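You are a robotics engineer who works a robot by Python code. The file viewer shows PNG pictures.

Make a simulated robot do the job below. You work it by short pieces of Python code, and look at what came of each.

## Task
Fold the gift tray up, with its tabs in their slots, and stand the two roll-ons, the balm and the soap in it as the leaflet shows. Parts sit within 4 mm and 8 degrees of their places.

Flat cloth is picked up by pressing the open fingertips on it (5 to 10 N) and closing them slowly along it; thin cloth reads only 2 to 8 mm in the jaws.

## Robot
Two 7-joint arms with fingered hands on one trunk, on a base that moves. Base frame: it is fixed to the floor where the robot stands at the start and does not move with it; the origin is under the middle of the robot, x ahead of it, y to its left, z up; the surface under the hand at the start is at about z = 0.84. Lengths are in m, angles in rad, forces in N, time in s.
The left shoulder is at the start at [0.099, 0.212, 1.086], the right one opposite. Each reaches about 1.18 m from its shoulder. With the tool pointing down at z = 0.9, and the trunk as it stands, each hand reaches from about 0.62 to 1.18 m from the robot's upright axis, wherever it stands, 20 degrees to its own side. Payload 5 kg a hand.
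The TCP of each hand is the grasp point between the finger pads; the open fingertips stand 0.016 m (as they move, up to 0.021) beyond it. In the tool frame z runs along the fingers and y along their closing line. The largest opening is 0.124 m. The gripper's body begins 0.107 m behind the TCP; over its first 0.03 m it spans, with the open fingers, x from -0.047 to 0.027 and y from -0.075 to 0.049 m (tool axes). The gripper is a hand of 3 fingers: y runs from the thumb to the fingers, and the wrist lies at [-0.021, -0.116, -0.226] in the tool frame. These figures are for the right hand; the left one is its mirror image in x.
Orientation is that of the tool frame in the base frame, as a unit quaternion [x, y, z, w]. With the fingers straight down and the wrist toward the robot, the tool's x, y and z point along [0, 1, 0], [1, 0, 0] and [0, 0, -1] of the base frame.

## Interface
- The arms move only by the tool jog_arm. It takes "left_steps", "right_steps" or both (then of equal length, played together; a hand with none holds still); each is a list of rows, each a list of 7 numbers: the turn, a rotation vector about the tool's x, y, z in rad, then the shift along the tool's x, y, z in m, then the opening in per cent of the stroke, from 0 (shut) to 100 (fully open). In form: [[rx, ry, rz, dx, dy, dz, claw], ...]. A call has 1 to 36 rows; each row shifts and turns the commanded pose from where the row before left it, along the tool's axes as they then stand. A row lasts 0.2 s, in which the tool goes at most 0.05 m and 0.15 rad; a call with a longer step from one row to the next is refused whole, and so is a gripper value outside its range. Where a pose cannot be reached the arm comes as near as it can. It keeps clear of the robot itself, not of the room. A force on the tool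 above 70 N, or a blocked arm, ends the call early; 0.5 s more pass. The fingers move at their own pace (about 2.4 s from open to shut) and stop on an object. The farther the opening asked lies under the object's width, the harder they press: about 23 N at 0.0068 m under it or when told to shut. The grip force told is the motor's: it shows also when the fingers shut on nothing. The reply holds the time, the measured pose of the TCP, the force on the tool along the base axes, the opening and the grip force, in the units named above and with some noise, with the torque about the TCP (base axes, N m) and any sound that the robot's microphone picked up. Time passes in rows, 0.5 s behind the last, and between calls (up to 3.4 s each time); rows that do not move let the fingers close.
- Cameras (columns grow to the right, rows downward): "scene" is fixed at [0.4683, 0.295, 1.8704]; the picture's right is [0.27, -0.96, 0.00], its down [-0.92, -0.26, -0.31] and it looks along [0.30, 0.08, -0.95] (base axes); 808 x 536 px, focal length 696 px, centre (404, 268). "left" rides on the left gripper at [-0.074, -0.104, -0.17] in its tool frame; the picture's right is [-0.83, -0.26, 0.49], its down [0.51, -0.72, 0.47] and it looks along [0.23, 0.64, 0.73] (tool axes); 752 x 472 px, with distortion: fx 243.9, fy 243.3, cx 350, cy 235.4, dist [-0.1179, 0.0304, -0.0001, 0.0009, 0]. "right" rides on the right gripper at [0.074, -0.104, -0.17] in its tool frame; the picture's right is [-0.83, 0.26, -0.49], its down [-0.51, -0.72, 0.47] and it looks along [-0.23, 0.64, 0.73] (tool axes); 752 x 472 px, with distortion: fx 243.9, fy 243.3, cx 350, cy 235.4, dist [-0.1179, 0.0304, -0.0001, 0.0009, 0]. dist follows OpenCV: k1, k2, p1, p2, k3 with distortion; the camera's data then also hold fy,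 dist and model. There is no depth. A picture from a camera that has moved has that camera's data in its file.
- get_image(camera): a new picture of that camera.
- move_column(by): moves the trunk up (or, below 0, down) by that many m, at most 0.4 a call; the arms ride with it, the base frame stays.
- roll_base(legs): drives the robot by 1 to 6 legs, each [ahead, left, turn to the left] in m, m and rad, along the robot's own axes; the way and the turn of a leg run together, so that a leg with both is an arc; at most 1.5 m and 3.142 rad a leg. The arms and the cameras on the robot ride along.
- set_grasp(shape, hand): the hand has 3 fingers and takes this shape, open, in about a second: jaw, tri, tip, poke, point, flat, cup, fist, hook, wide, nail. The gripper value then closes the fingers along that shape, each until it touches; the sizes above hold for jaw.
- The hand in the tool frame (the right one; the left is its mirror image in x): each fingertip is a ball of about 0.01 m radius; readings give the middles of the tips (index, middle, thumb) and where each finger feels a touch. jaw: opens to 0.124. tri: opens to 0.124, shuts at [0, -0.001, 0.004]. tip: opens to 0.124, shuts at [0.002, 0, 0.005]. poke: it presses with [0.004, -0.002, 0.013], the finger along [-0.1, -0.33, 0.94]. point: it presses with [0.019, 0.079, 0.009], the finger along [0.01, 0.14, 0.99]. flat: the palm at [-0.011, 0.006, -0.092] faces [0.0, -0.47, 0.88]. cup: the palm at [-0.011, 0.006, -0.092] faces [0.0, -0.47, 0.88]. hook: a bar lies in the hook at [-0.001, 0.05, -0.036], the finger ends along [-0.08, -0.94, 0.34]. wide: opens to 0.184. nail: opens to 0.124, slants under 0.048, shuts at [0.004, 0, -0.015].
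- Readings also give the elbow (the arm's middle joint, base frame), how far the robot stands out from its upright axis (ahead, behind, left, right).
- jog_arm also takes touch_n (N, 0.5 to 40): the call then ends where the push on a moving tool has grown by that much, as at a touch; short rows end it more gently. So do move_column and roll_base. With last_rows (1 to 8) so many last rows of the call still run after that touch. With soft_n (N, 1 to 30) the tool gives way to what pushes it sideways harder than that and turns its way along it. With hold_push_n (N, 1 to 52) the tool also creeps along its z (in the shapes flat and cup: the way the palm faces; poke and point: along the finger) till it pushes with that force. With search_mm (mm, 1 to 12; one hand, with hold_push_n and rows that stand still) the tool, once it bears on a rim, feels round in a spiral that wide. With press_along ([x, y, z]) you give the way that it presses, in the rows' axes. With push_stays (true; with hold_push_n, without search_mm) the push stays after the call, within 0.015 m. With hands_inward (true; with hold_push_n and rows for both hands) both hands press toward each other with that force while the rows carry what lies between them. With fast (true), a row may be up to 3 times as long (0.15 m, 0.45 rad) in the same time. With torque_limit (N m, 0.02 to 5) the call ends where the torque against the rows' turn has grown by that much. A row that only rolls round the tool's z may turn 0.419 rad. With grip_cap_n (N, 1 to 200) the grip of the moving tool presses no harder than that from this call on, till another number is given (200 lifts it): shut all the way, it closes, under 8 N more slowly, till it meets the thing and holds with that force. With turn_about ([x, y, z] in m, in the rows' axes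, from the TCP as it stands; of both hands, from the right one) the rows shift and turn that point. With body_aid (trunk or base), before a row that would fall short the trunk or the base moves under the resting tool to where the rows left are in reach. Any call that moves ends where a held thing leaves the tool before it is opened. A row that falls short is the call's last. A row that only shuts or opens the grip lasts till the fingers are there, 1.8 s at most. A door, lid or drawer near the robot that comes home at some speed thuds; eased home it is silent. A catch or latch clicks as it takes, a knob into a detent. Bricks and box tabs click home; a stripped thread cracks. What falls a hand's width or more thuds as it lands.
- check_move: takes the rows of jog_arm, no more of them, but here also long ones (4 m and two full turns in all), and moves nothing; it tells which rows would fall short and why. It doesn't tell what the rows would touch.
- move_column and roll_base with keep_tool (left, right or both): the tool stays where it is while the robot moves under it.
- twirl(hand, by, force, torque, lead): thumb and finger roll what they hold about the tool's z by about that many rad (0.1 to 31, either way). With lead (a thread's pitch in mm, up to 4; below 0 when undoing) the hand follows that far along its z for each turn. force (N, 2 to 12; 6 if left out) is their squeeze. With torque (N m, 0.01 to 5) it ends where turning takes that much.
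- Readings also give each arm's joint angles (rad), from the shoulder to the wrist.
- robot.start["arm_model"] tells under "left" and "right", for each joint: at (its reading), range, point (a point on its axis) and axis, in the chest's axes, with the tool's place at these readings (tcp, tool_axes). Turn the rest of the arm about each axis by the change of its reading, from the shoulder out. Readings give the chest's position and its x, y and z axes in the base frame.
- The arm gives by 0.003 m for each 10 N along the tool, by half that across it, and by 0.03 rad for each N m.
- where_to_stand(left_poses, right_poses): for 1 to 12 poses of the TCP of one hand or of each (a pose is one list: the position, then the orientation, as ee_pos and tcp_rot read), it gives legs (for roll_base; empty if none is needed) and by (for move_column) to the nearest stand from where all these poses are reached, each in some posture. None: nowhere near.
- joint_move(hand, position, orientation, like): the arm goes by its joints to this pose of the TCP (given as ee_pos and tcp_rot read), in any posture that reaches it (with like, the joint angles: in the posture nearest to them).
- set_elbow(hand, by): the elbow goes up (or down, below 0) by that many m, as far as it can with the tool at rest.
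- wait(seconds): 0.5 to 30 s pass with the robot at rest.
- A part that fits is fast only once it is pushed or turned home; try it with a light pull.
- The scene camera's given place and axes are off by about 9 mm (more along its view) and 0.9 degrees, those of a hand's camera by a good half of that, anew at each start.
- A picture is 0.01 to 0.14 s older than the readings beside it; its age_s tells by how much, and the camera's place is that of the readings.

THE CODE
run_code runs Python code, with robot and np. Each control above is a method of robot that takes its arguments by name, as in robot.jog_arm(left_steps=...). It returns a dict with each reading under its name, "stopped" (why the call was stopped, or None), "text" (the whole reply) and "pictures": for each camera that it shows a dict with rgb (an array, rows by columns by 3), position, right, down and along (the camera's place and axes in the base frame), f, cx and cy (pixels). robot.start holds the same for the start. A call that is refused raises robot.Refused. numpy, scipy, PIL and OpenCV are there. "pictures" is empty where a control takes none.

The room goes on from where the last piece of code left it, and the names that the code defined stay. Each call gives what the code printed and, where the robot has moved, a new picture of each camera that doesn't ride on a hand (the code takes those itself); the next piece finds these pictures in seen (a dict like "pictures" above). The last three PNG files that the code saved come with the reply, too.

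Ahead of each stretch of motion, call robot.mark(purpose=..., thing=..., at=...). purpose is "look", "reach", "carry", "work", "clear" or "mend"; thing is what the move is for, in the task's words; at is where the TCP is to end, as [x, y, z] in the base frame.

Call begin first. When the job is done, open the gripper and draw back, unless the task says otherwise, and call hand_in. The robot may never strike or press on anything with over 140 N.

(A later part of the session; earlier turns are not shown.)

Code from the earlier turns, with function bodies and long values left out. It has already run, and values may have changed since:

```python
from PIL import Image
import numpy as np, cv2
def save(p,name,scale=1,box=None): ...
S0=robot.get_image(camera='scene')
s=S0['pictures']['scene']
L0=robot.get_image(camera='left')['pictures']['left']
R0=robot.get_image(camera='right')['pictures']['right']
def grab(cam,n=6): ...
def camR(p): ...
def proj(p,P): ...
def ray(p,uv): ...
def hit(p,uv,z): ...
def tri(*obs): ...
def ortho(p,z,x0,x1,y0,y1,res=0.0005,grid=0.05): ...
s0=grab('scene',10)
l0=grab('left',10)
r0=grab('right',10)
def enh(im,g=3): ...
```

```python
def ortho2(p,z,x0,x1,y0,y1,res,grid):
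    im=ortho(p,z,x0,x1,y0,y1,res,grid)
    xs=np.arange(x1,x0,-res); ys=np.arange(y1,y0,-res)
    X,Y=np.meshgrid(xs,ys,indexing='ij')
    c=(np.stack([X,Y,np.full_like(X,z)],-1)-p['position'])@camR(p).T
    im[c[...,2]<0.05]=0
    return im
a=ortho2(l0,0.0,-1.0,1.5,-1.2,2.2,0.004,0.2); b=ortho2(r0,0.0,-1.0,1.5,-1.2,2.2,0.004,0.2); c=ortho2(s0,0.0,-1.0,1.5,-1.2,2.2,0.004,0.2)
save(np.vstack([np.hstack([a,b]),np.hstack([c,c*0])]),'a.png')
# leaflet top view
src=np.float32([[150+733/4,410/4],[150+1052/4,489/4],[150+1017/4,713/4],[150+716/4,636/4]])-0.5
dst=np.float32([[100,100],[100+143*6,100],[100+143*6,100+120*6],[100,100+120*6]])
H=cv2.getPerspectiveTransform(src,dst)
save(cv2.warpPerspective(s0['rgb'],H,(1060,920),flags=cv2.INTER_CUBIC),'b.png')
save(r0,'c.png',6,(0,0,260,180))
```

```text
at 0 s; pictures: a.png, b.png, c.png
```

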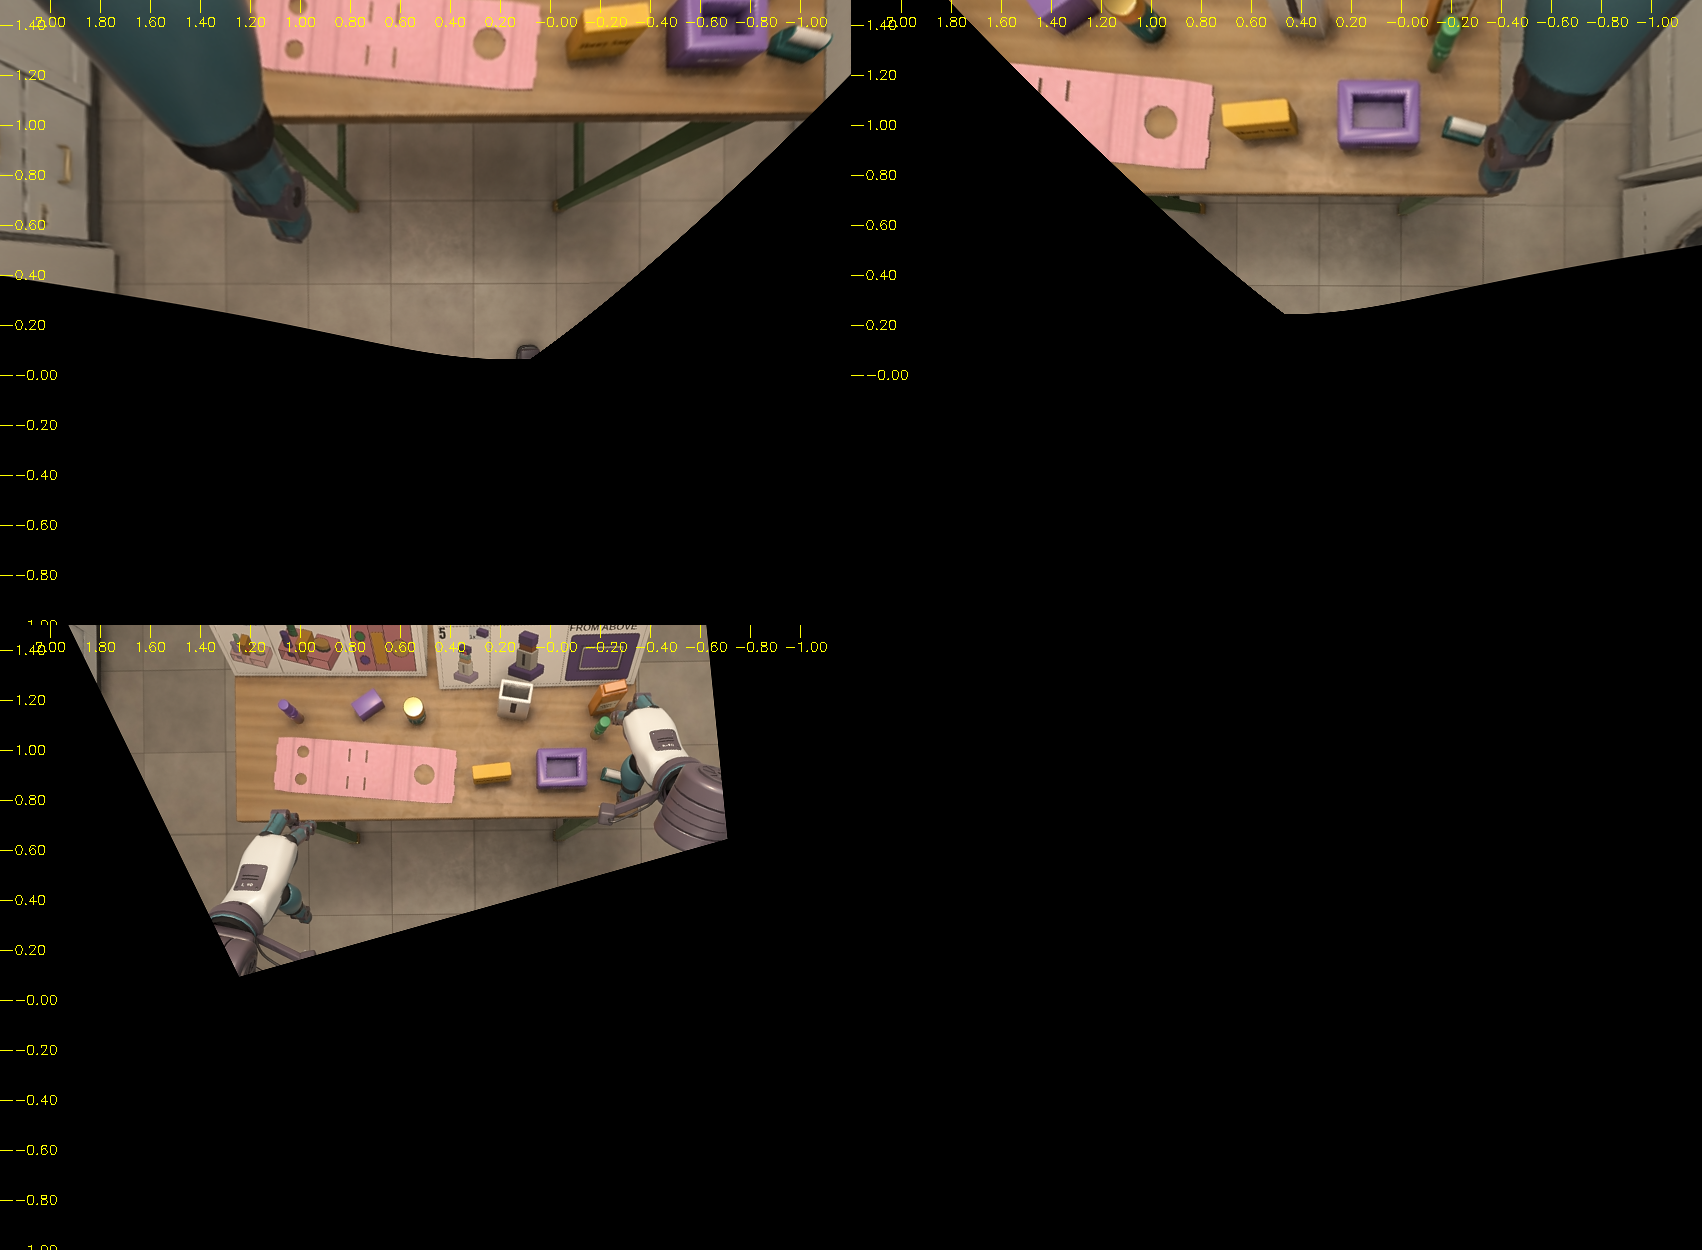

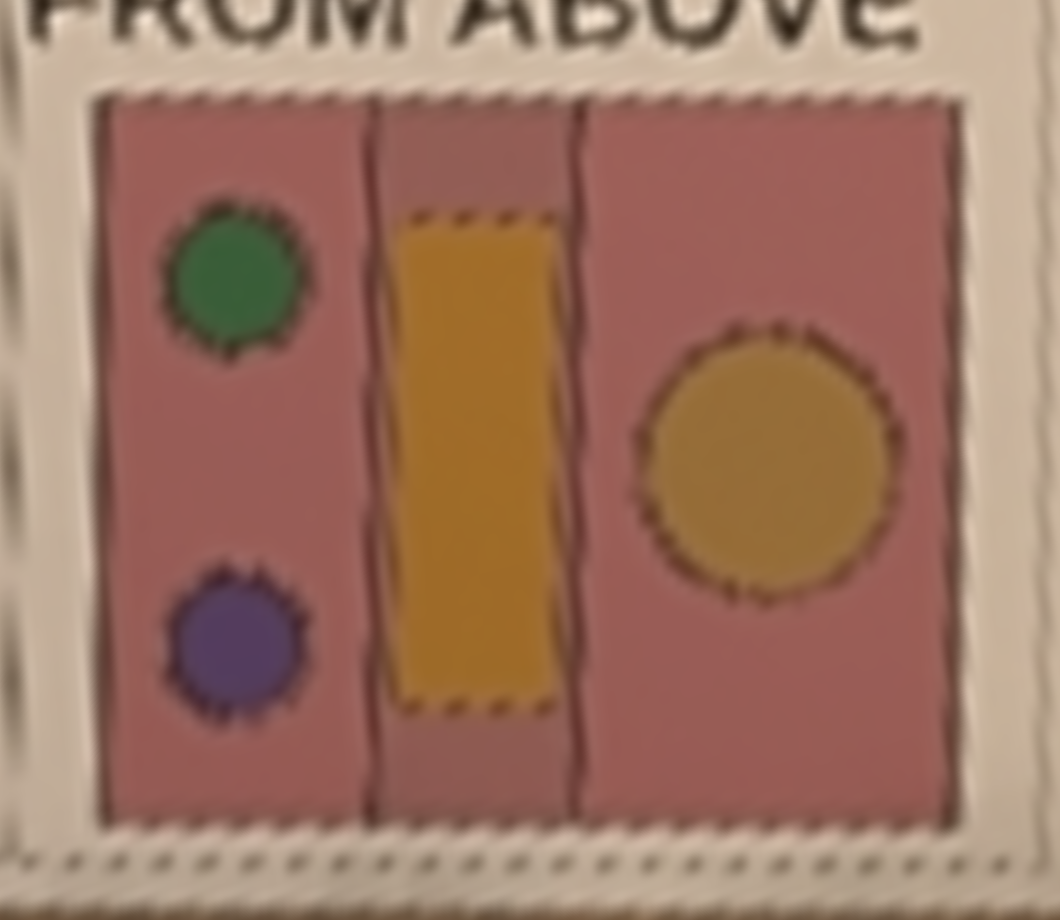

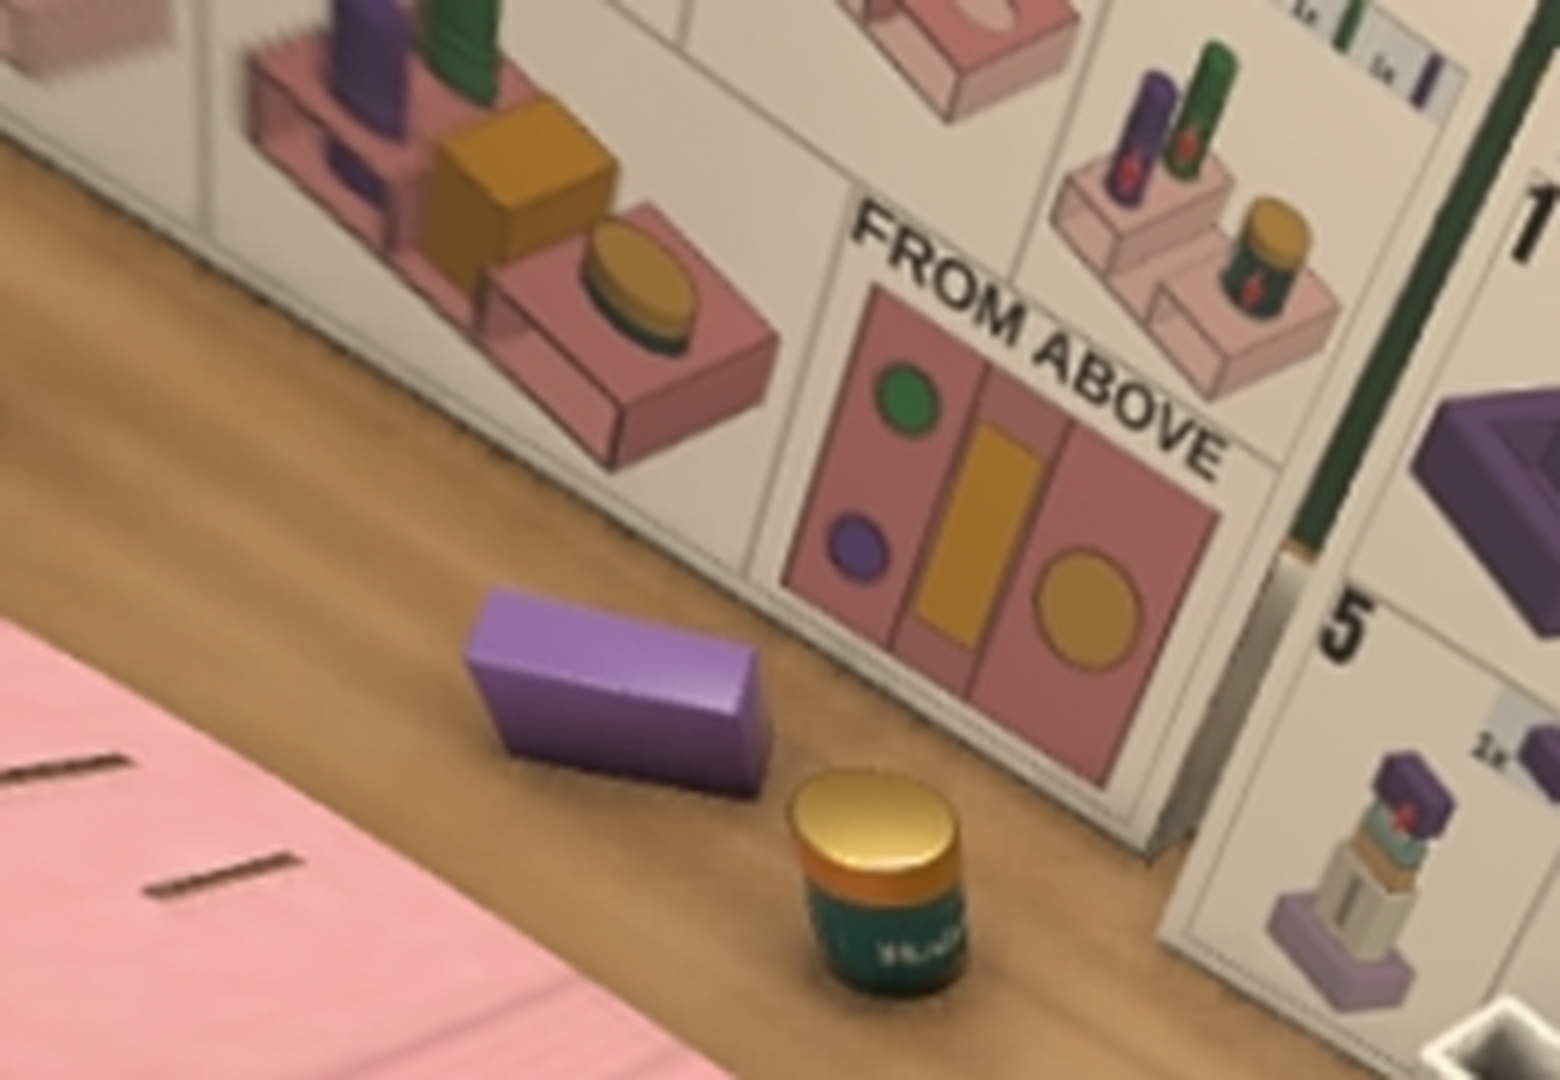

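```python
from scipy.spatial.transform import Rotation as Rot
from scipy.optimize import least_squares
from scipy.ndimage import map_coordinates, gaussian_filter
def corr(p,c):
    # c: rotvec (camera axes), shift (camera axes)
    q=dict(p); M=camR(p)
    M2=Rot.from_rotvec(c[:3]).as_matrix()@M
    q['right'],q['down'],q['along']=M2; q['position']=np.array(p['position'])+np.asarray(c[3:6])@M
    return q
G0=dict(B=.0715,W=.060,hL=.0365,dL=.0435,fL=.035,hR=.0355,dR=.063,fR=.035,tab=.003,tap=.003,tw=.0115,tc=.030,
        rL=.013,cL=.0215,rR=.0225,cR=.0315,sL=.0295,sR=-.0085,sl=.014)
def chain(G,side,ang):
    s=1 if side=='L' else -1
    p=np.array([s*G['B'],0.]); out=[]; a=0
    for L,t in zip([G['h'+side],G['d'+side],G['f'+side]],ang):
        a+=t; d=np.array([s*np.cos(a),np.sin(a)]); out.append((p.copy(),d)); p=p+L*d
    return out
def tpt(G,pose,angs,panel,u,v):
    # panel: 'B' or ('L',i); u along the strip, v across (about +x)
    u=np.atleast_1d(u).astype(float); v=np.atleast_1d(v).astype(float)
    if panel=='B': b=u; z=0*u
    else:
        p,d=chain(G,panel[0],angs[panel[0]])[panel[1]]; b=p[0]+d[0]*u; z=p[1]+d[1]*u
    x0,y0,z0,yaw=pose; c,s=np.cos(yaw),np.sin(yaw)
    return np.stack([x0+c*v-s*b,y0+s*v+c*b,z0+z+0*v],-1)
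def feats(G):
    F=[]
    def seg(panel,u0,v0,u1,v1,kind,n,m=0.12):
        t=np.linspace(m,1-m,n); du,dv=u1-u0,v1-v0; L=np.hypot(du,dv)
        F.append((panel,u0+du*t,v0+dv*t,np.full(n,du/L),np.full(n,dv/L),kind))
    def circ(panel,u,v,r,n):
        t=np.linspace(0,2*np.pi,n,endpoint=False); F.append((panel,u+r*np.cos(t),v+r*np.sin(t),-np.sin(t),np.cos(t),'e'))
    W=G['W']
    for sg in (1,-1):
        seg('B',-G['B'],sg*W,G['B'],sg*W,'e',24,0.03)
        for k in 'LR':
            seg('B',G['s'+k],sg*G['tc']-G['sl'],G['s'+k],sg*G['tc']+G['sl'],'l',6,0.2)
            seg((k,0),0,sg*W,G['h'+k],sg*W,'e',7); seg((k,1),0,sg*W,G['d'+k],sg*W,'e',9)
            seg((k,2),0,sg*W,G['f'+k],sg*(W-G['tap']),'e',7)
            seg((k,2),G['f'+k]+G['tab'],sg*G['tc']-G['tw'],G['f'+k]+G['tab'],sg*G['tc']+G['tw'],'e',4,0.25)
        circ(('L',1),G['cL'],sg*G['tc'],G['rL'],16)
    circ(('R',1),G['cR'],0,G['rR'],24)
    for k in 'LR':
        seg((k,2),G['f'+k],-.014,G['f'+k],.014,'e',6)
        for i in range(3): seg((k,i),0,-W,0,W,'l',16,0.06)
    return F
def model_pts(G,pose,angs):
    P=[];T=[];K=[];PN=[]
    for panel,u,v,du,dv,kind in feats(G):
        a=tpt(G,pose,angs,panel,u,v); b=tpt(G,pose,angs,panel,u+du*1e-3,v+dv*1e-3)
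        P.append(a);T.append(b);K+=[kind]*len(u);PN+=[panel]*len(u)
    return np.vstack(P),np.vstack(T),np.array(K),PN
def find_edges(p,P,T,K,rng=2.5):
    uv=proj(p,P); t=proj(p,T)-uv; t/=np.linalg.norm(t,axis=1)[:,None]; n=np.stack([-t[:,1],t[:,0]],1)
    f=p['rgb'].astype(float); Y=f@[.45,.25,.3]
    s=np.arange(-rng-2,rng+2.01,0.1); out=np.full_like(uv,np.nan); H,Wd=Y.shape
    for i in range(len(uv)):
        if not(4<uv[i,0]<Wd-5 and 4<uv[i,1]<H-5): continue
        prof=0;rgb=0
        for o in (-1.5,-.75,0,.75,1.5):
            q=uv[i]+o*t[i]+s[:,None]*n[i]; prof=prof+map_coordinates(Y,[q[:,1]-PO,q[:,0]-PO],order=3,prefilter=False)/5
        q=uv[i]+s[:,None]*n[i]; col=np.stack([map_coordinates(f[...,c],[q[:,1]-PO,q[:,0]-PO],order=1) for c in range(3)],1)
        pink=(col[:,0]>190)&(col[:,2]>0.85*col[:,1])&(col[:,0]>col[:,1]+40)
        if K[i]=='e':
            g=np.abs(np.gradient(prof,s)); j=20+np.argmax(g[20:-20])
            if j in(20,len(s)-21) or g[j]<8 or not(pink[j-18] or pink[j+18]): continue
        else:
            g=np.gradient(np.gradient(prof,s),s); j=20+np.argmax(g[20:-20])
            if j in(20,len(s)-21) or g[j]<2 or not(pink[j-19] and pink[j+19]): continue
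        out[i]=uv[i]+s[j]*n[i]
    return out,n
PO=0.0
def overlay(p,P,name,scale=5,box=None,extra=None,ret=False):
    uv=proj(p,P)
    if box is None:
        H,Wd=p['rgb'].shape[:2]
        box=(int(max(0,uv[:,0].min()-15)),int(max(0,uv[:,1].min()-15)),int(min(Wd,uv[:,0].max()+15)),int(min(H,uv[:,1].max()+15)))
    im=np.array(Image.fromarray(p['rgb']).crop(box).resize(((box[2]-box[0])*scale,(box[3]-box[1])*scale),Image.BICUBIC))
    for pts,col in ((uv,(0,0,255)),(extra,(0,255,0))):
        if pts is None: continue
        for q in pts:
            if np.isfinite(q).all() and abs(q).max()<1e4: cv2.circle(im,(int((q[0]-box[0]+.5)*scale),int((q[1]-box[1]+.5)*scale)),1,col,-1)
    if ret: return im
    Image.fromarray(im).save(name)
flat={'L':[0,0,0],'R':[0,0,0]}
views=[s0,l0,r0]; poses=[[0.7185,0.548,0.84,0.075],[0.731,0.548,0.84,0.075],[0.730,0.551,0.84,0.075]]
obs=[]
for p,po,nm in zip(views,poses,'abc'):
    po=np.array(po)
    for it in range(3):
        P,T,K,_=model_pts(G0,po,flat); e,n=find_edges(p,P,T,K); ok=np.isfinite(e[:,0])
        po=least_squares(lambda x:((proj(p,model_pts(G0,x,flat)[0])-e)*n).sum(1)[ok],po,loss='soft_l1',f_scale=.3,x_scale=[1e-3]*3+[.01]).x
    print(po,ok.sum()); obs.append((e,n,ok)); overlay(p,model_pts(G0,po,flat)[0],nm+'.png',extra=e)
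```

```text
[0.71490154 0.54582928 0.8426841  0.03668969] 123
[ 0.72809291  0.54819583  0.84608538 -0.08281588] 337
[ 0.73416486  0.55377276  0.83757039 -0.0722349 ] 75
at 0 s; pictures: a.png, b.png, c.png
```

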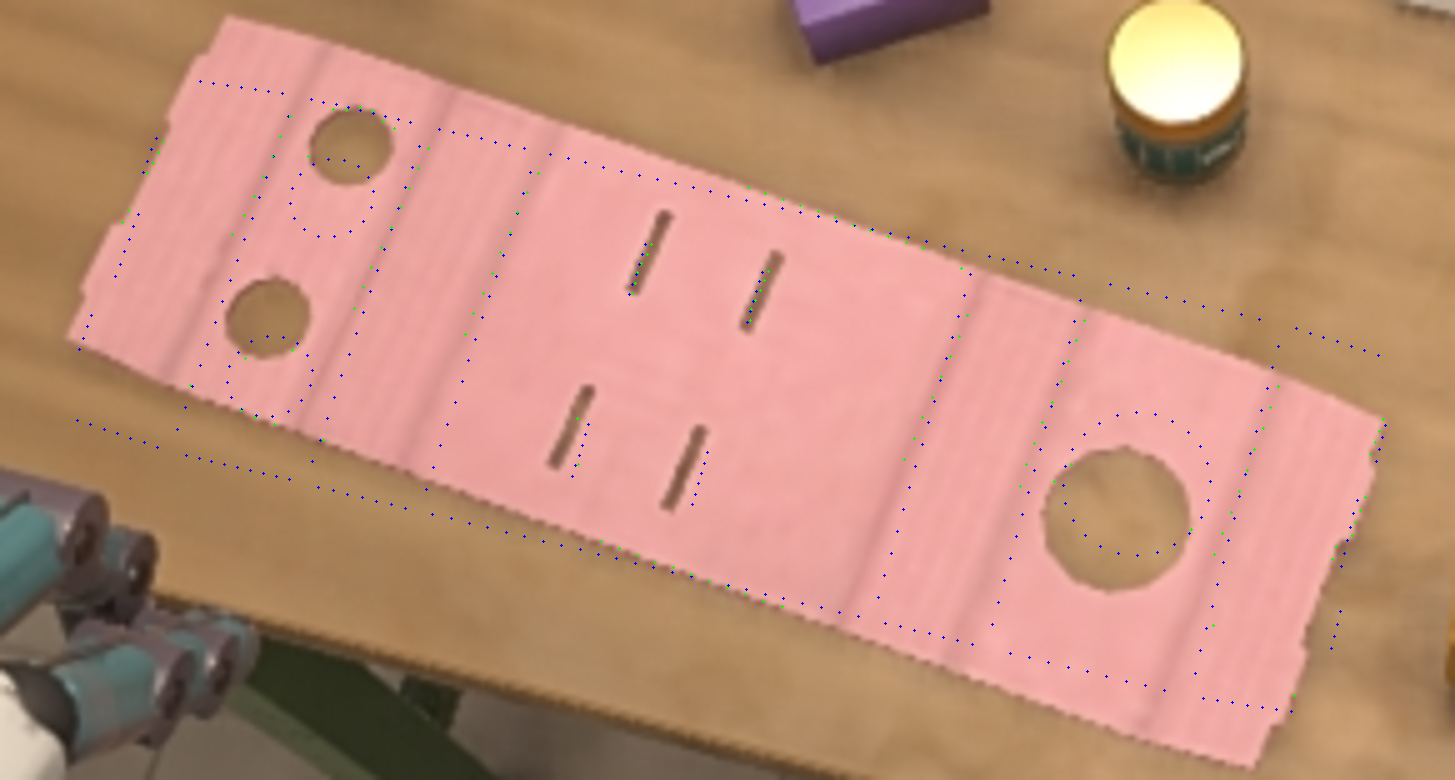

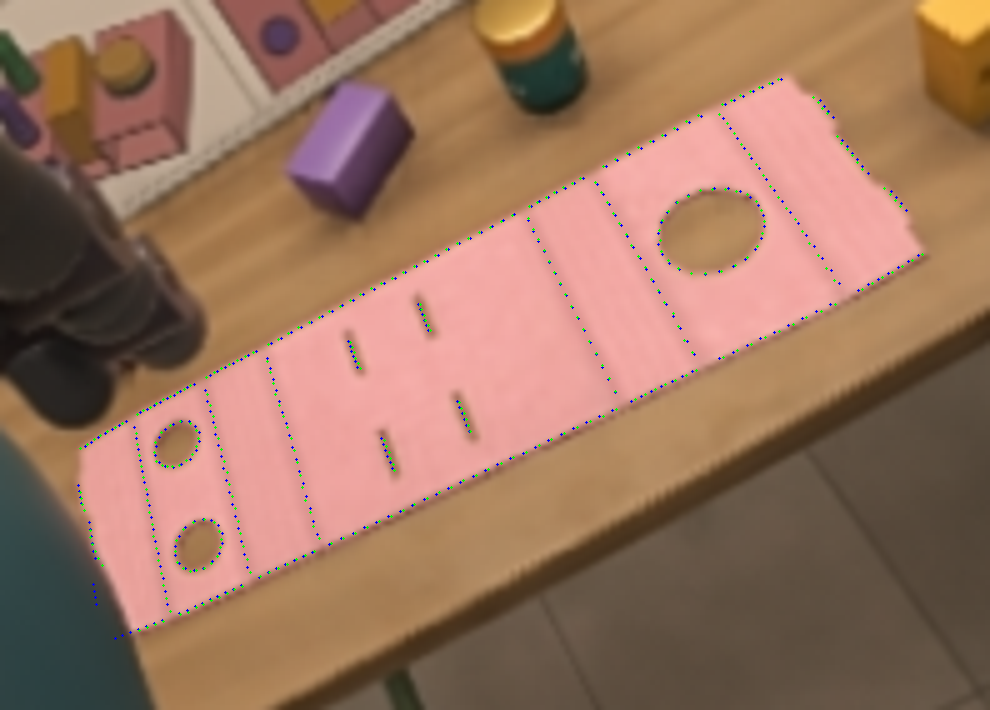

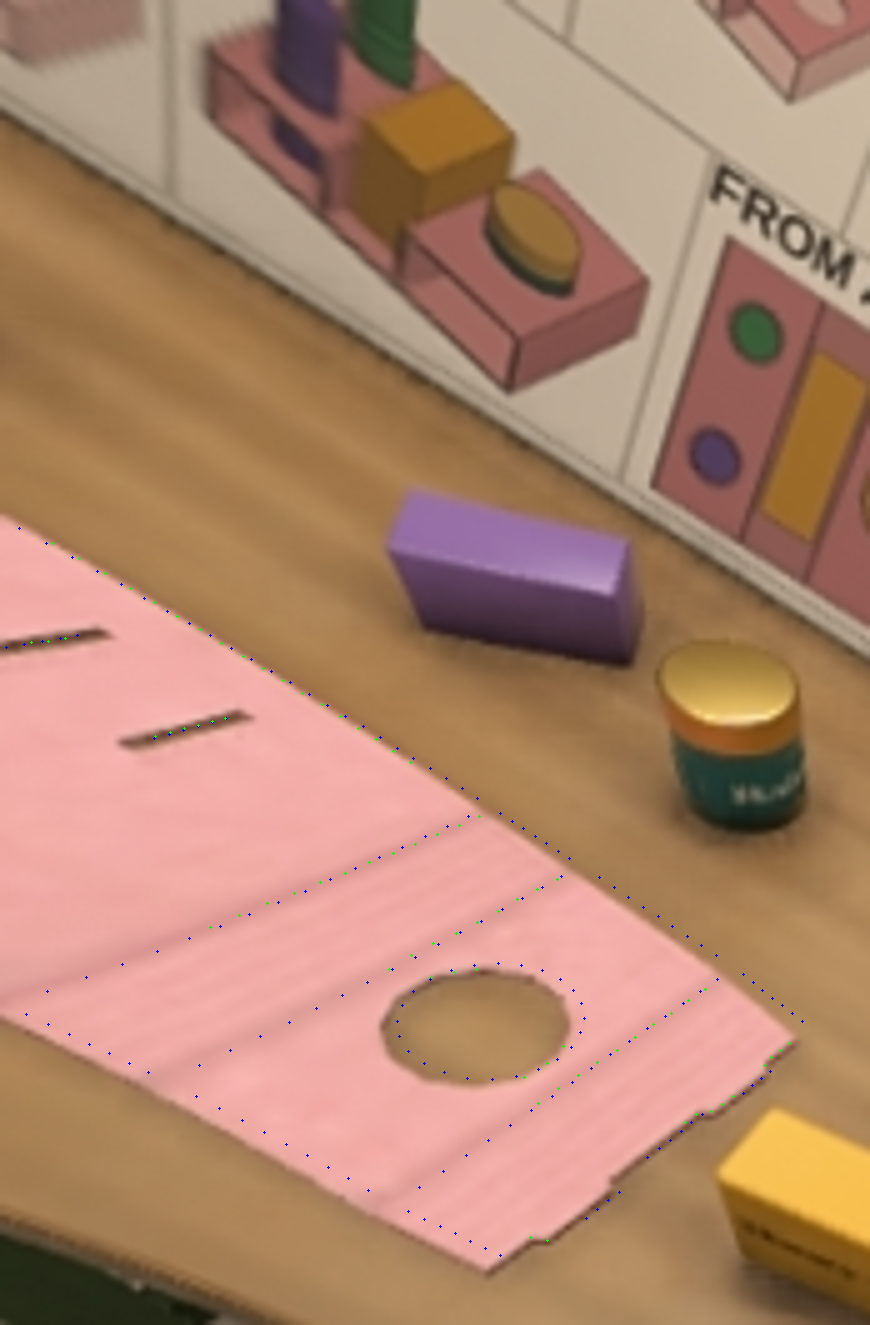

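```python
poses=[[0.7185,0.548,0.84,-0.08],[0.731,0.548,0.84,-0.08],[0.730,0.551,0.84,-0.08]]
obs=[]
for p,po,nm in zip(views,poses,'abc'):
    po=np.array(po)
    for it in range(4):
        P,T,K,_=model_pts(G0,po,flat); e,n=find_edges(p,P,T,K); ok=np.isfinite(e[:,0])
        po=least_squares(lambda x:((proj(p,model_pts(G0,x,flat)[0])-e)*n).sum(1)[ok],po,loss='soft_l1',f_scale=.3,x_scale=[1e-3]*3+[.01]).x
    print(po,ok.sum()); obs.append((e,n,ok))
keys=[k for k in G0 if k not in('sl','tw')]
sig_s=np.array([.009]*3+[.005,.005,.008]); sig_h=np.array([.005]*3+[.003]*3)
def unpack(x,free):
    G=dict(G0); G.update(zip(keys,x[:len(keys)])); i=len(keys)
    return G,x[i:i+4],({'L':x[i+4:i+7],'R':x[i+7:i+10]} if free else flat),x[i+10:].reshape(3,6)
def res(x,free):
    G,po,an,cs=unpack(x,free); P=model_pts(G,po,an)[0]; r=[]
    for p,c,(e,n,ok) in zip(views,cs,obs): r.append(((proj(corr(p,c),P)-e)*n).sum(1)[ok]/0.3)
    r+= [cs[0]/sig_s,cs[1]/sig_h,cs[2]/sig_h,x[len(keys)+4:len(keys)+10]/0.3,[(po[2]-0.842)/0.005]]
    return np.concatenate(r)
for free in (False,True):
    x0=np.r_[[G0[k] for k in keys],0.727,0.549,0.842,-0.08,np.zeros(6),np.zeros(18)]
    sol=least_squares(res,x0,args=(free,),loss='soft_l1',x_scale=1e-3)
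    G,po,an,cs=unpack(sol.x,free)
    print(sol.cost,{k:round(v*1000,1) for k,v in G.items()},po.round(4),{k:np.degrees(v).round(1) for k,v in an.items()},cs.round(4),sep='\n')
    if not free: G1,po1,cs1=G,po,cs
for p,c,(e,n,ok),nm in zip(views,cs1,obs,'abc'): overlay(corr(p,c),model_pts(G1,po1,flat)[0],nm+'.png',extra=e)
```

```text
[ 0.71727649  0.54789072  0.84584987 -0.07520585] 341
[ 0.72813294  0.54822242  0.84604104 -0.08268723] 336
[ 0.73370236  0.55496042  0.83718758 -0.09763673] 164
86.4660195851619
{'B': np.float64(71.8), 'W': np.float64(60.2), 'hL': np.float64(35.4), 'dL': np.float64(44.8), 'fL': np.float64(34.4), 'hR': np.float64(34.9), 'dR': np.float64(63.2), 'fR': np.float64(33.9), 'tab': np.float64(2.9), 'tap': np.float64(3.1), 'tw': 11.5, 'tc': np.float64(30.1), 'rL': np.float64(13.0), 'cL': np.float64(23.2), 'rR': np.float64(22.4), 'cR': np.float64(31.8), 'sL': np.float64(28.7), 'sR': np.float64(-9.0), 'sl': 14.0}
[ 0.7266  0.5524  0.8411 -0.0853]
{'L': array([0., 0., 0.]), 'R': array([0., 0., 0.])}
[[-0.0066  0.0052 -0.0101  0.0037  0.0006  0.0105]
 [ 0.0065 -0.0006 -0.0045 -0.001   0.0016  0.0036]
 [-0.0032 -0.0017  0.0113  0.003  -0.0002 -0.0066]]
84.20023858615141
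{'B': np.float64(71.7), 'W': np.float64(60.1), 'hL': np.float64(35.6), 'dL': np.float64(44.9), 'fL': np.float64(34.2), 'hR': np.float64(34.9), 'dR': np.float64(63.1), 'fR': np.float64(33.9), 'tab': np.float64(2.9), 'tap': np.float64(3.1), 'tw': 11.5, 'tc': np.float64(30.1), 'rL': np.float64(13.0), 'cL': np.float64(23.2), 'rR': np.float64(22.4), 'cR': np.float64(31.7), 'sL': np.float64(28.7), 'sR': np.float64(-9.0), 'sl': 14.0}
[ 0.7263  0.5516  0.8412 -0.0847]
{'L': array([-0.8,  0.5,  0.9]), 'R': array([ 0.2, -0.2,  0.8])}
[[-0.0058  0.0041 -0.009   0.003   0.0001  0.0107]
 [ 0.0067 -0.0019 -0.0028 -0.0009  0.0015  0.0036]
 [-0.0035 -0.0023  0.0122  0.003   0.     -0.0067]]
at 0 s; pictures: a.png, b.png, c.png
```

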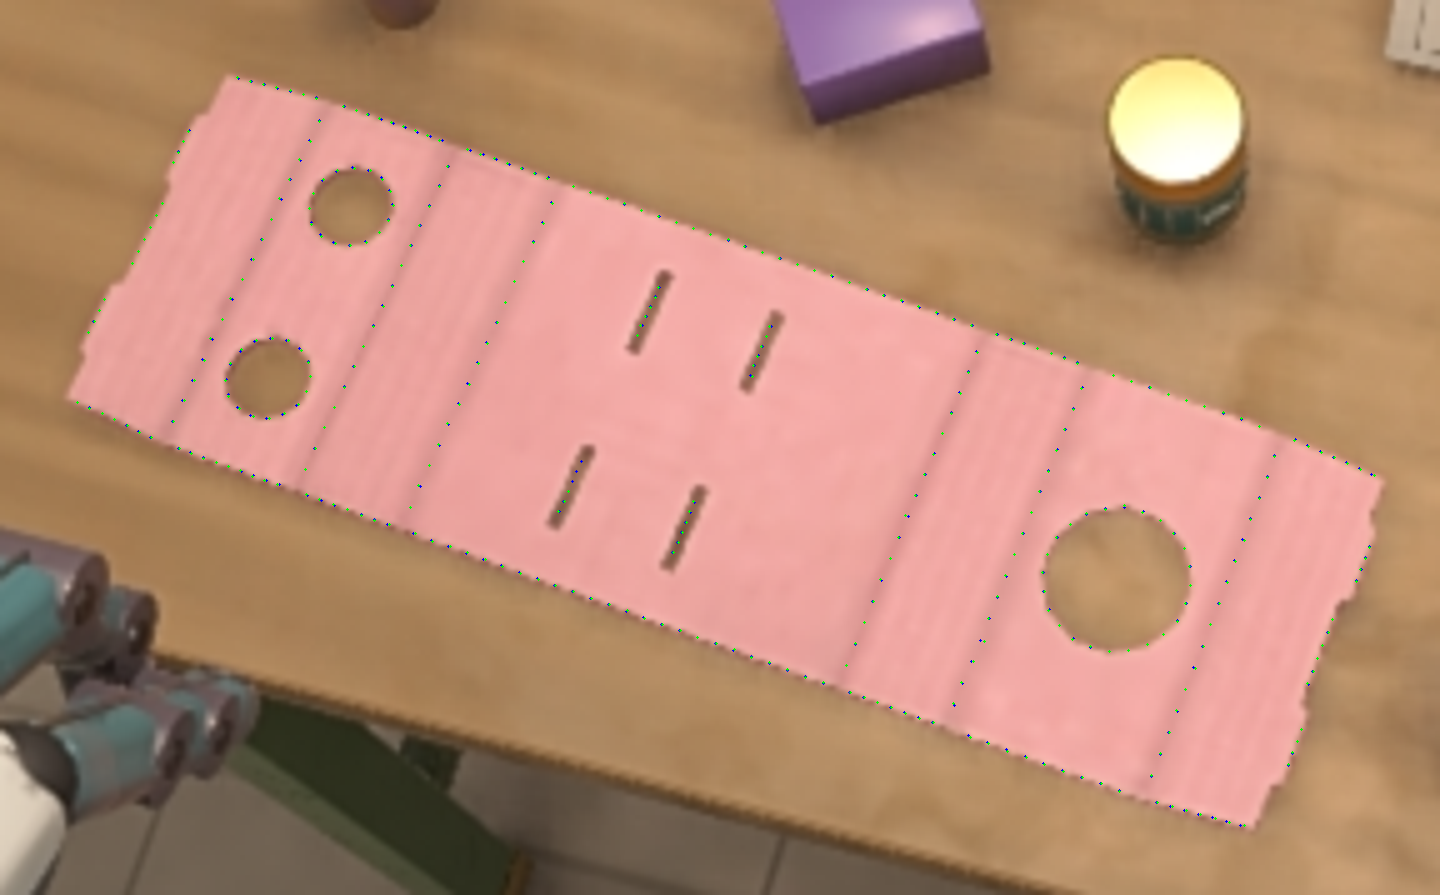

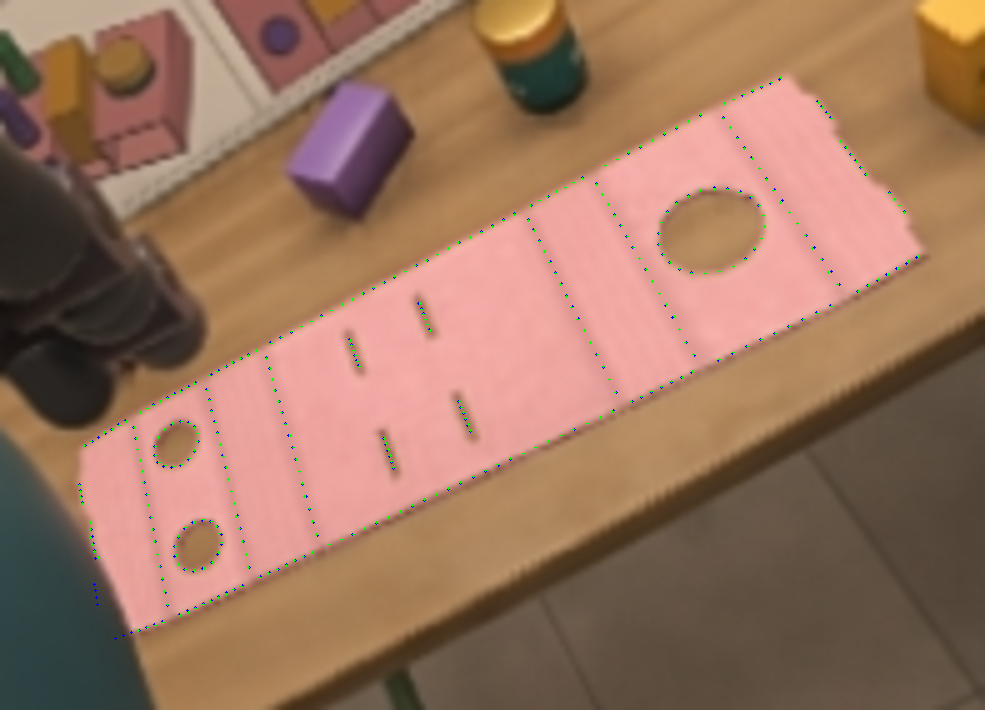

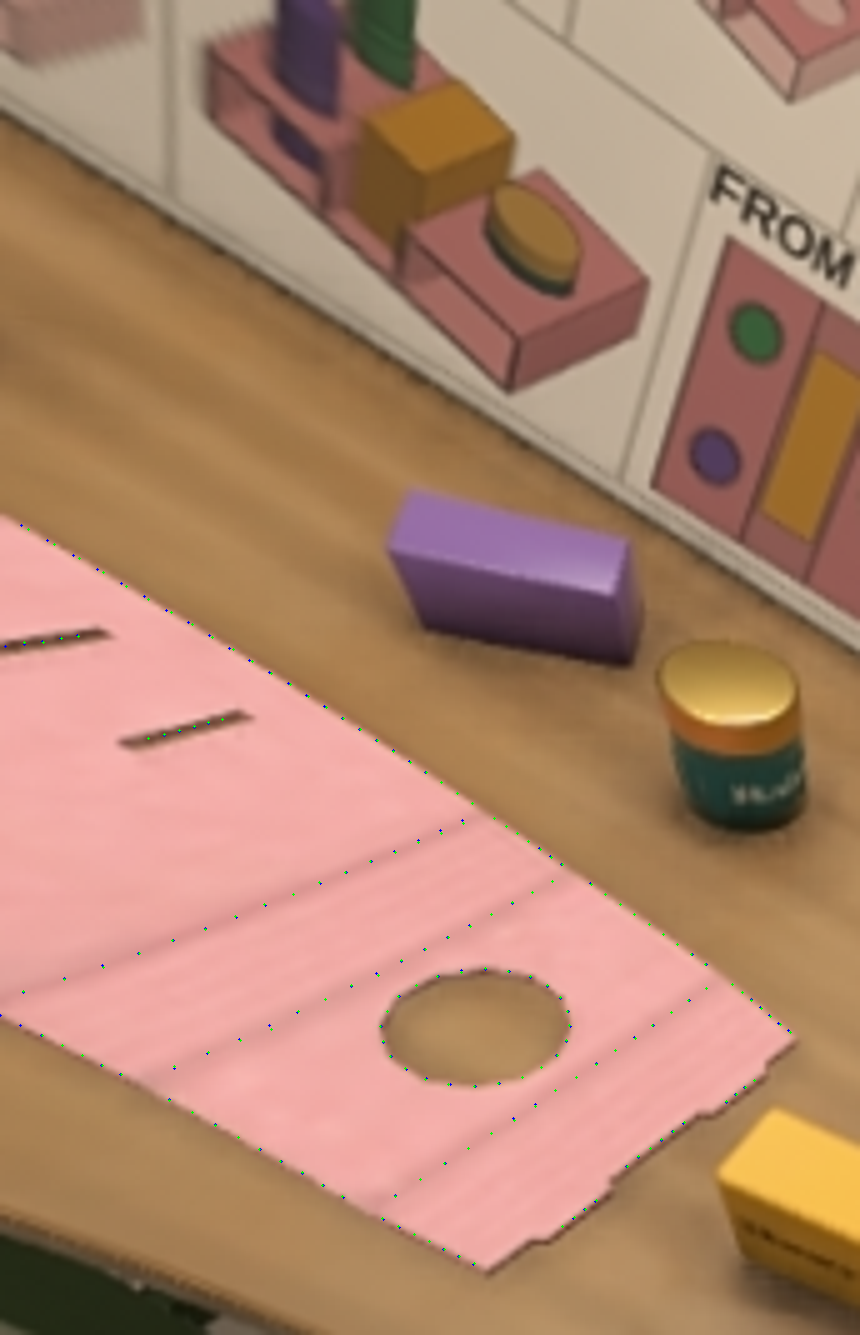

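```python
AM=robot.start['arm_model']
def fk(hand,q,full=False):
    m=AM[hand]; R=np.eye(3); t=np.zeros(3); pts=[];axs=[]
    for i in range(7):
        a=np.array(m['axis'][i]);a/=np.linalg.norm(a); p=np.array(m['point'][i])
        pts.append(R@p+t); axs.append(R@a)
        Ri=Rot.from_rotvec(a*(q[i]-m['at'][i])).as_matrix(); t=t+R@(p-Ri@p); R=R@Ri
    U,_,Vt=np.linalg.svd(np.array(m['tool_axes']).T); T0=U@Vt
    P=R@np.array(m['tcp'])+t
    return (P,R@T0,np.array(pts),np.array(axs)) if full else (P,R@T0)
CH_R=np.array(robot.start['chest axes']).T; CH_P=np.array(robot.start['chest position'])
print(CH_R)
for h in('left','right'):
    P,R,pts,axs=fk(h,robot.start[h+'_joint angles'],True); print(CH_R@P+CH_P,(CH_R@R).round(3),(pts@CH_R.T+CH_P).round(3),((pts[4:]-P)@R).round(3),(axs[6]@R).round(3),sep='\n')
def ik(hand,P,R,q0,chP,chR=CH_R,it=60,mid=0.0):
    Pc=chR.T@(np.array(P)-chP); Rc=chR.T@R; q=np.array(q0,float); rg=np.array(AM[hand]['range'])
    for k in range(it):
        p,r,pts,axs=fk(hand,q,True)
        e=np.r_[Pc-p,Rot.from_matrix(Rc@r.T).as_rotvec()*0.3]
        J=np.vstack([np.cross(axs,p-pts).T,axs.T*0.3])
        Jp=J.T@np.linalg.inv(J@J.T+1e-4*np.eye(6)); dq=Jp@e
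        if mid and k<it-10:
            u=(q-rg.mean(1))/(np.ptp(rg,axis=1)/2); dq+=(np.eye(7)-np.linalg.pinv(J)@J)@(-mid*u**3)
        q=np.clip(q+dq*min(1,0.3/max(1e-9,abs(dq).max())),rg[:,0]+.02,rg[:,1]-.02)
        if not mid and np.linalg.norm(e)<1e-4: break
    return q,np.linalg.norm(e)
# tray geometry (hinges in the mid-plane)
GG=dict(G1); GG.update(B=.0717,hL=.0360,hR=.0360,dL=.0438,dR=.0623,fL=.0342,fR=.0342,cL=.0219,cR=.03115,sL=.0279,sR=-.0094,W=.060)
def Rz(a): return Rot.from_euler('z',a).as_matrix()
def Rx(a): return Rot.from_euler('x',a).as_matrix()
def Ry(a): return Rot.from_euler('y',a).as_matrix()
RA=np.array([[0,-1,0],[0,0,-1],[1,0,0]],float).T   # fingers ahead, thumb on top
RD=np.array([[0,1,0],[1,0,0],[0,0,-1]],float).T    # fingers down
def pinch_pose(side,pose,ang,u=0.018,v=-0.048,R0=RA):
    s=1 if side=='L' else -1
    P=tpt(GG,pose,{side:ang},(side,2),u,v)[0]
    R=Rz(pose[3])@Rx(s*sum(ang))@R0
    return P-R@np.array([0,0,0.005]),R
def spiral(t):
    sm=lambda a,b:np.clip((t-a)/(b-a),0,1)
    return np.radians([90*sm(0.3,1.0),90*sm(0.05,0.8),90*sm(0.0,0.5)])
pose_t=[0.652,0.552,0.841,0.0]
rs=np.random.RandomState(0)
for xb in(-0.1,-0.25):
  chP=CH_P+[xb,0.55,0]
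  for hand,side in(('right','R'),('left','L')):
    path=[pinch_pose(side,pose_t,spiral(t)) for t in np.linspace(0,1,28)]
    rg=np.array(AM[hand]['range']); found=[]
    for k in range(14):
        q,e=ik(hand,*path[0],rg[:,0]+rs.rand(7)*np.ptp(rg,axis=1),chP,mid=0.2)
        if e>2e-3: continue
        Q=[q];E=0
        for P,R in path[1:]:
            q,e=ik(hand,P,R,q,chP,it=14,mid=0.1);Q.append(q);E=max(E,e)
        Q=np.array(Q)
        if any(abs(Q[0]-f).max()<0.3 for f in found): continue
        found.append(Q[0])
        print(xb,hand,'err %.3f'%E,'step %.2f'%abs(np.diff(Q,axis=0)).max(),'margin %.2f'%min((Q-rg[:,0]).min(),(rg[:,1]-Q).min()),Q[0].round(2),Q[14].round(2),Q[-1].round(2))
```

```text
[[ 0.8074  0.      0.59  ]
 [ 0.      1.      0.    ]
 [-0.59    0.      0.8074]]
[0.49479891 0.5711015  1.12225487]
[[ 0.  1. -0.]
 [ 1. -0. -0.]
 [-0. -0. -1.]]
[[0.098 0.128 1.085]
 [0.098 0.212 1.085]
 [0.097 0.352 1.052]
 [0.117 0.684 1.002]
 [0.208 0.678 1.116]
 [0.379 0.593 1.348]
 [0.412 0.593 1.304]]
[[ 0.107 -0.287  0.006]
 [ 0.021 -0.116 -0.226]
 [ 0.021 -0.083 -0.182]]
[-0.    -0.602 -0.799]
[0.67045944 0.0622728  1.09764602]
[[ 0.002  1.     0.   ]
 [ 1.    -0.002  0.   ]
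 [ 0.     0.    -1.   ]]
[[ 0.098 -0.128  1.085]
 [ 0.098 -0.212  1.085]
 [ 0.233 -0.261  1.087]
 [ 0.557 -0.347  1.109]
 [ 0.58  -0.223  1.183]
 [ 0.555  0.041  1.323]
 [ 0.588  0.041  1.279]]
[[-0.286 -0.089 -0.085]
 [-0.021 -0.116 -0.225]
 [-0.021 -0.083 -0.182]]
[0.    0.602 0.799]
-0.1 right err 0.000 step 0.21 margin 0.08 [ 0.74 -0.32  0.02  2.41 -0.2  -1.56  2.89] [ 0.79  0.47 -0.66  2.2  -1.57 -0.85  1.7 ] [ 1.38  0.84 -1.21  2.31 -0.42 -0.7  -0.21]
-0.1 right err 0.633 step 0.29 margin 0.02 [ 1.56  0.97 -1.22  2.41  0.29 -1.47 -1.8 ] [ 2.74 -0.38 -2.55  2.39  0.54 -1.99 -2.81] [ 2.95 -0.38 -2.55  2.47  0.23 -1.48 -2.98]
-0.1 left err 0.969 step 1.50 margin 0.02 [-0.55  2.4   0.76  2.4   0.37 -1.26 -1.08] [-0.77  2.55  0.46  2.22 -0.24 -1.99 -2.98] [-0.71  2.44  0.74  2.32  2.43  1.13 -2.46]
-0.1 left err 0.648 step 0.31 margin 0.02 [ 1.38  0.88 -1.03  2.4   0.25 -1.54 -1.93] [ 2.69 -0.38 -2.55  2.38  0.5  -1.99 -2.85] [ 2.95 -0.38 -2.55  2.49  0.17 -1.46 -2.98]
-0.1 left err 0.000 step 0.22 margin 0.02 [ 0.73 -0.38  0.01  2.4  -0.25 -1.54  2.86] [ 0.78  0.49 -0.67  2.17 -1.61 -0.87  1.75] [ 1.37  0.89 -1.2   2.32 -0.43 -0.67 -0.17]
-0.25 right err 0.584 step 0.24 margin 0.02 [-0.67  2.38  0.94  2.04 -2.67  1.02  1.79] [-0.68  2.55  0.41  2.1  -2.84  1.99 -0.11] [-0.58  2.55  0.67  2.23 -2.84  1.2  -2.27]
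-0.25 right err 0.000 step 0.22 margin 0.02 [ 1.01 -0.38  0.17  2.04 -0.23 -1.43  2.83] [ 1.06  0.43 -0.69  1.87 -1.53 -0.82  1.85] [ 1.66  0.76 -1.36  1.97 -0.44 -0.52  0.03]
-0.25 right err 0.334 step 0.23 margin 0.02 [ 1.6   0.82 -1.13  2.04 -2.76  1.3   1.15] [ 2.66 -0.06 -2.55  1.96 -2.84  1.99 -0.07] [ 2.86 -0.18 -2.55  2.15 -2.84  1.37 -1.47]
-0.25 right err 1.165 step 2.79 margin 0.02 [-0.57  2.44  0.81  2.04  0.47 -0.98 -1.24] [-0.67  2.55  0.38  1.93 -0.19 -1.99 -2.98] [-0.76  2.53  0.87  1.97  2.43  0.88 -2.31]
-0.25 right err 0.735 step 0.30 margin 0.02 [ 1.74  0.86 -1.31  2.04  0.41 -1.26 -1.89] [ 2.68 -0.04 -2.55  1.97  0.07 -1.99 -2.98] [ 2.95 -0.38 -2.55  2.29 -0.   -0.99 -2.98]
-0.25 left err 0.759 step 0.29 margin 0.02 [ 1.76  0.83 -1.32  2.04  0.4  -1.28 -1.87] [ 2.64 -0.03 -2.55  1.95  0.05 -1.99 -2.98] [ 2.95 -0.38 -2.55  2.34 -0.01 -0.94 -2.98]
-0.25 left err 1.152 step 2.58 margin 0.02 [-0.59  2.47  0.83  2.04  0.48 -1.   -1.24] [-0.71  2.55  0.38  1.91 -0.2  -1.99 -2.98] [-0.76  2.48  0.87  1.97  2.39  0.85 -2.3 ]
-0.25 left err 0.591 step 0.24 margin 0.02 [-0.68  2.41  0.95  2.04 -2.66  1.04  1.81] [-0.72  2.55  0.4   2.08 -2.84  1.99 -0.08] [-0.54  2.55  0.61  2.25 -2.84  1.21 -2.23]
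at 0 s; pictures: none, as the robot has not moved
```

```python
from scipy.spatial.transform import Slerp
last=robot.start
def meas(hand,r=None):
    r=r or last
    return np.array(r[hand+'_ee_pos']),Rot.from_quat(r[hand+'_tcp_rot']).as_matrix()
def rows_from(P,R,poses):
    rows=[]
    for P2,R2,c in poses:
        rows.append([*Rot.from_matrix(R.T@R2).as_rotvec(),*(R.T@(np.array(P2)-P)),float(c)]); P,R=np.array(P2),R2
    return [[float(v) for v in r] for r in rows]
def jpath(hand,q0,q1,chP,n):
    out=[]
    for t in np.linspace(0,1,n+1)[1:]:
        p,r=fk(hand,np.array(q0)*(1-t)+np.array(q1)*t); out.append((CH_R@p+chP,CH_R@r))
    return out
for xb in(-0.1,-0.2,-0.3):
  off=np.array([xb,0.55,0]); chP=CH_P+off
  for hand,side in(('right','R'),('left','L')):
    path=[pinch_pose(side,pose_t,spiral(t)) for t in np.linspace(0,1,19)]
    q,e=ik(hand,*path[0],[1,-0.2,0,2,-0.2,-1.4,2.7],chP,mid=0.1)
    pre=jpath(hand,last[hand+'_joint angles'],q,chP,8)
    rows=rows_from(*meas(hand),[(P-off,R,50) for P,R in pre+path[1:]])
    r=robot.check_move(**{hand+'_steps':rows}); print(xb,hand,q.round(2),r['text'])
```

```text
-0.1 right [ 0.75 -0.38  0.05  2.41 -0.22 -1.55  2.83] every row is in reach
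right fingertips at the last pose, as now bent (base frame): [[0.702, 0.063, 0.85], [0.703, 0.064, 0.875], [0.7, -0.08, 0.859]]
-0.1 left [ 0.73 -0.38  0.01  2.4  -0.25 -1.54  2.86] every row is in reach
left fingertips at the last pose, as now bent (base frame): [[0.702, -0.042, 0.85], [0.703, -0.042, 0.875], [0.7, 0.101, 0.859]]
-0.2 right [ 0.93 -0.38  0.13  2.17 -0.23 -1.48  2.83] every row is in reach
right fingertips at the last pose, as now bent (base frame): [[0.802, 0.063, 0.85], [0.803, 0.064, 0.875], [0.8, -0.08, 0.859]]
-0.2 left [ 0.92 -0.38  0.09  2.16 -0.25 -1.47  2.86] every row is in reach
left fingertips at the last pose, as now bent (base frame): [[0.802, -0.042, 0.85], [0.803, -0.042, 0.875], [0.8, 0.101, 0.859]]
-0.3 right [ 1.1  -0.38  0.21  1.91 -0.24 -1.38  2.83] every row is in reach
right fingertips at the last pose, as now bent (base frame): [[0.902, 0.063, 0.85], [0.903, 0.064, 0.875], [0.9, -0.08, 0.859]]
-0.3 left [ 1.09 -0.38  0.18  1.9  -0.26 -1.37  2.86] every row is in reach
left fingertips at the last pose, as now bent (base frame): [[0.902, -0.042, 0.85], [0.903, -0.042, 0.875], [0.9, 0.101, 0.859]]
at 0 s; pictures: scene
```

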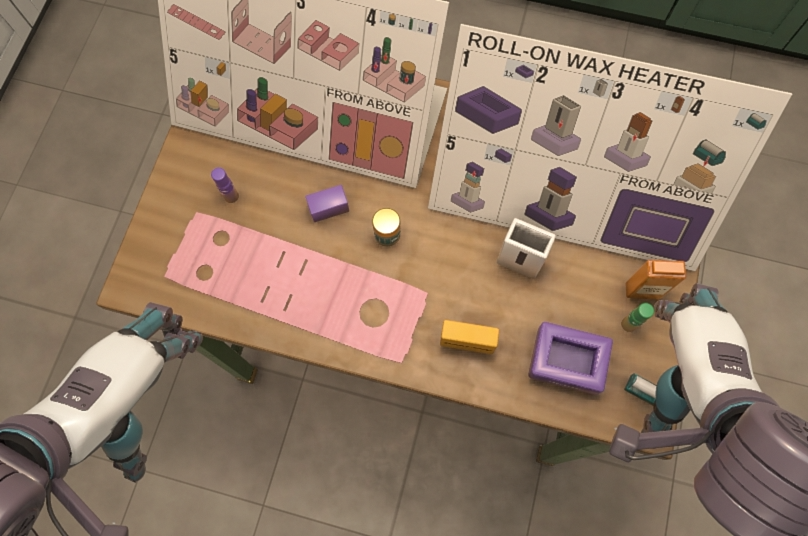

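```python
def show(r,hands=('left','right')):
    global last; last=r
    print('t',r['t'],'stopped:',r['stopped'])
    for h in hands:
        print(h,'pos',r[h+'_ee_pos'],'rot',r[h+'_tcp_rot'],'F',r[h+'_force'],'T',r[h+'_wrist_torque'],'open',r[h+'_opening'],'grip',r[h+'_grasp_force'])
        print('   tips',r[h+'_fingertips'],'q',r[h+'_joint angles'])
    known=('left_','right_','t:','trunk travel','robot x','stands out','chest ')
    for l in r['text'].split('\n'):
        if not l.startswith(known) or 'touch' in l or 'mean' in l: print('  >',l)
    return r
robot.mark(purpose='reach',thing='gift tray',at=[0.74,0.60,0.86])
r=robot.roll_base(legs=[[-0.2,0.55,0.0]]); last=r; print(r['text'])
r=show(robot.set_grasp(shape='tip',hand='right'),['right'])
s1=grab('scene',6); l1=grab('left',6); r1=grab('right',6)
save(l1,'a.png',2); save(r1,'b.png',2)
```

```text
t: 5.2
left_ee_pos: [0.2923, 1.1213, 1.1247]
left_tcp_rot: [0.706, 0.708, -0.001, 0.001]
left_force: [0.2, 0.3, -0.6]
left_wrist_torque: [-0.01, -0.04, 0.0]
left_opening: 0.1236
left_grasp_force: 0.0
left_shape: jaw
left_fingertips: [[-0.0087, 0.0707, 0.0036], [0.0164, 0.0713, 0.0051], [-0.0001, -0.0717, 0.0017]]
left_joint angles: [0.602, 1.339, 0.909, 2.046, 1.508, -1.848, 0.3]
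left_elbow: [-0.0851, 1.232, 1.0027]
right_ee_pos: [0.4703, 0.6128, 1.0989]
right_tcp_rot: [0.706, 0.708, 0.0, 0.001]
right_force: [-0.7, 0.3, -0.5]
right_wrist_torque: [-0.03, -0.02, 0.0]
right_opening: 0.1238
right_grasp_force: 0.1
right_shape: jaw
right_fingertips: [[0.0097, 0.0709, 0.0039], [-0.0157, 0.0722, 0.005], [-0.0002, -0.072, 0.0022]]
right_joint angles: [2.215, 0.351, -1.04, 1.958, 1.08, -2.011, 1.335]
right_elbow: [0.3603, 0.2004, 1.1111]
trunk travel left (down, up): [-0.275, 0.288]
robot x, y, heading: [-0.1983, 0.5473, 0.004]
stands out: [0.767, 0.297, 0.763, 0.43]
chest position: [-0.1179, 0.5484, 1.0974]
chest axes: [[0.8076, 0.0027, -0.5897], [-0.0041, 1.0, -0.001], [0.5897, 0.0032, 0.8076]]
t 6.0 stopped: None
right pos [0.4709, 0.6119, 1.0986] rot [0.706, 0.708, 0.0, 0.001] F [0.5, 0.6, -0.1] T [0.01, 0.01, 0.0] open 0.1162 grip 0.0
   tips [[0.0004, 0.0707, 0.0024], [-0.0131, -0.0047, -0.0535], [-0.0002, -0.072, 0.0022]] q [2.215, 0.351, -1.04, 1.958, 1.08, -2.011, 1.335]
at 18 s; pictures: scene, a.png, b.png
```

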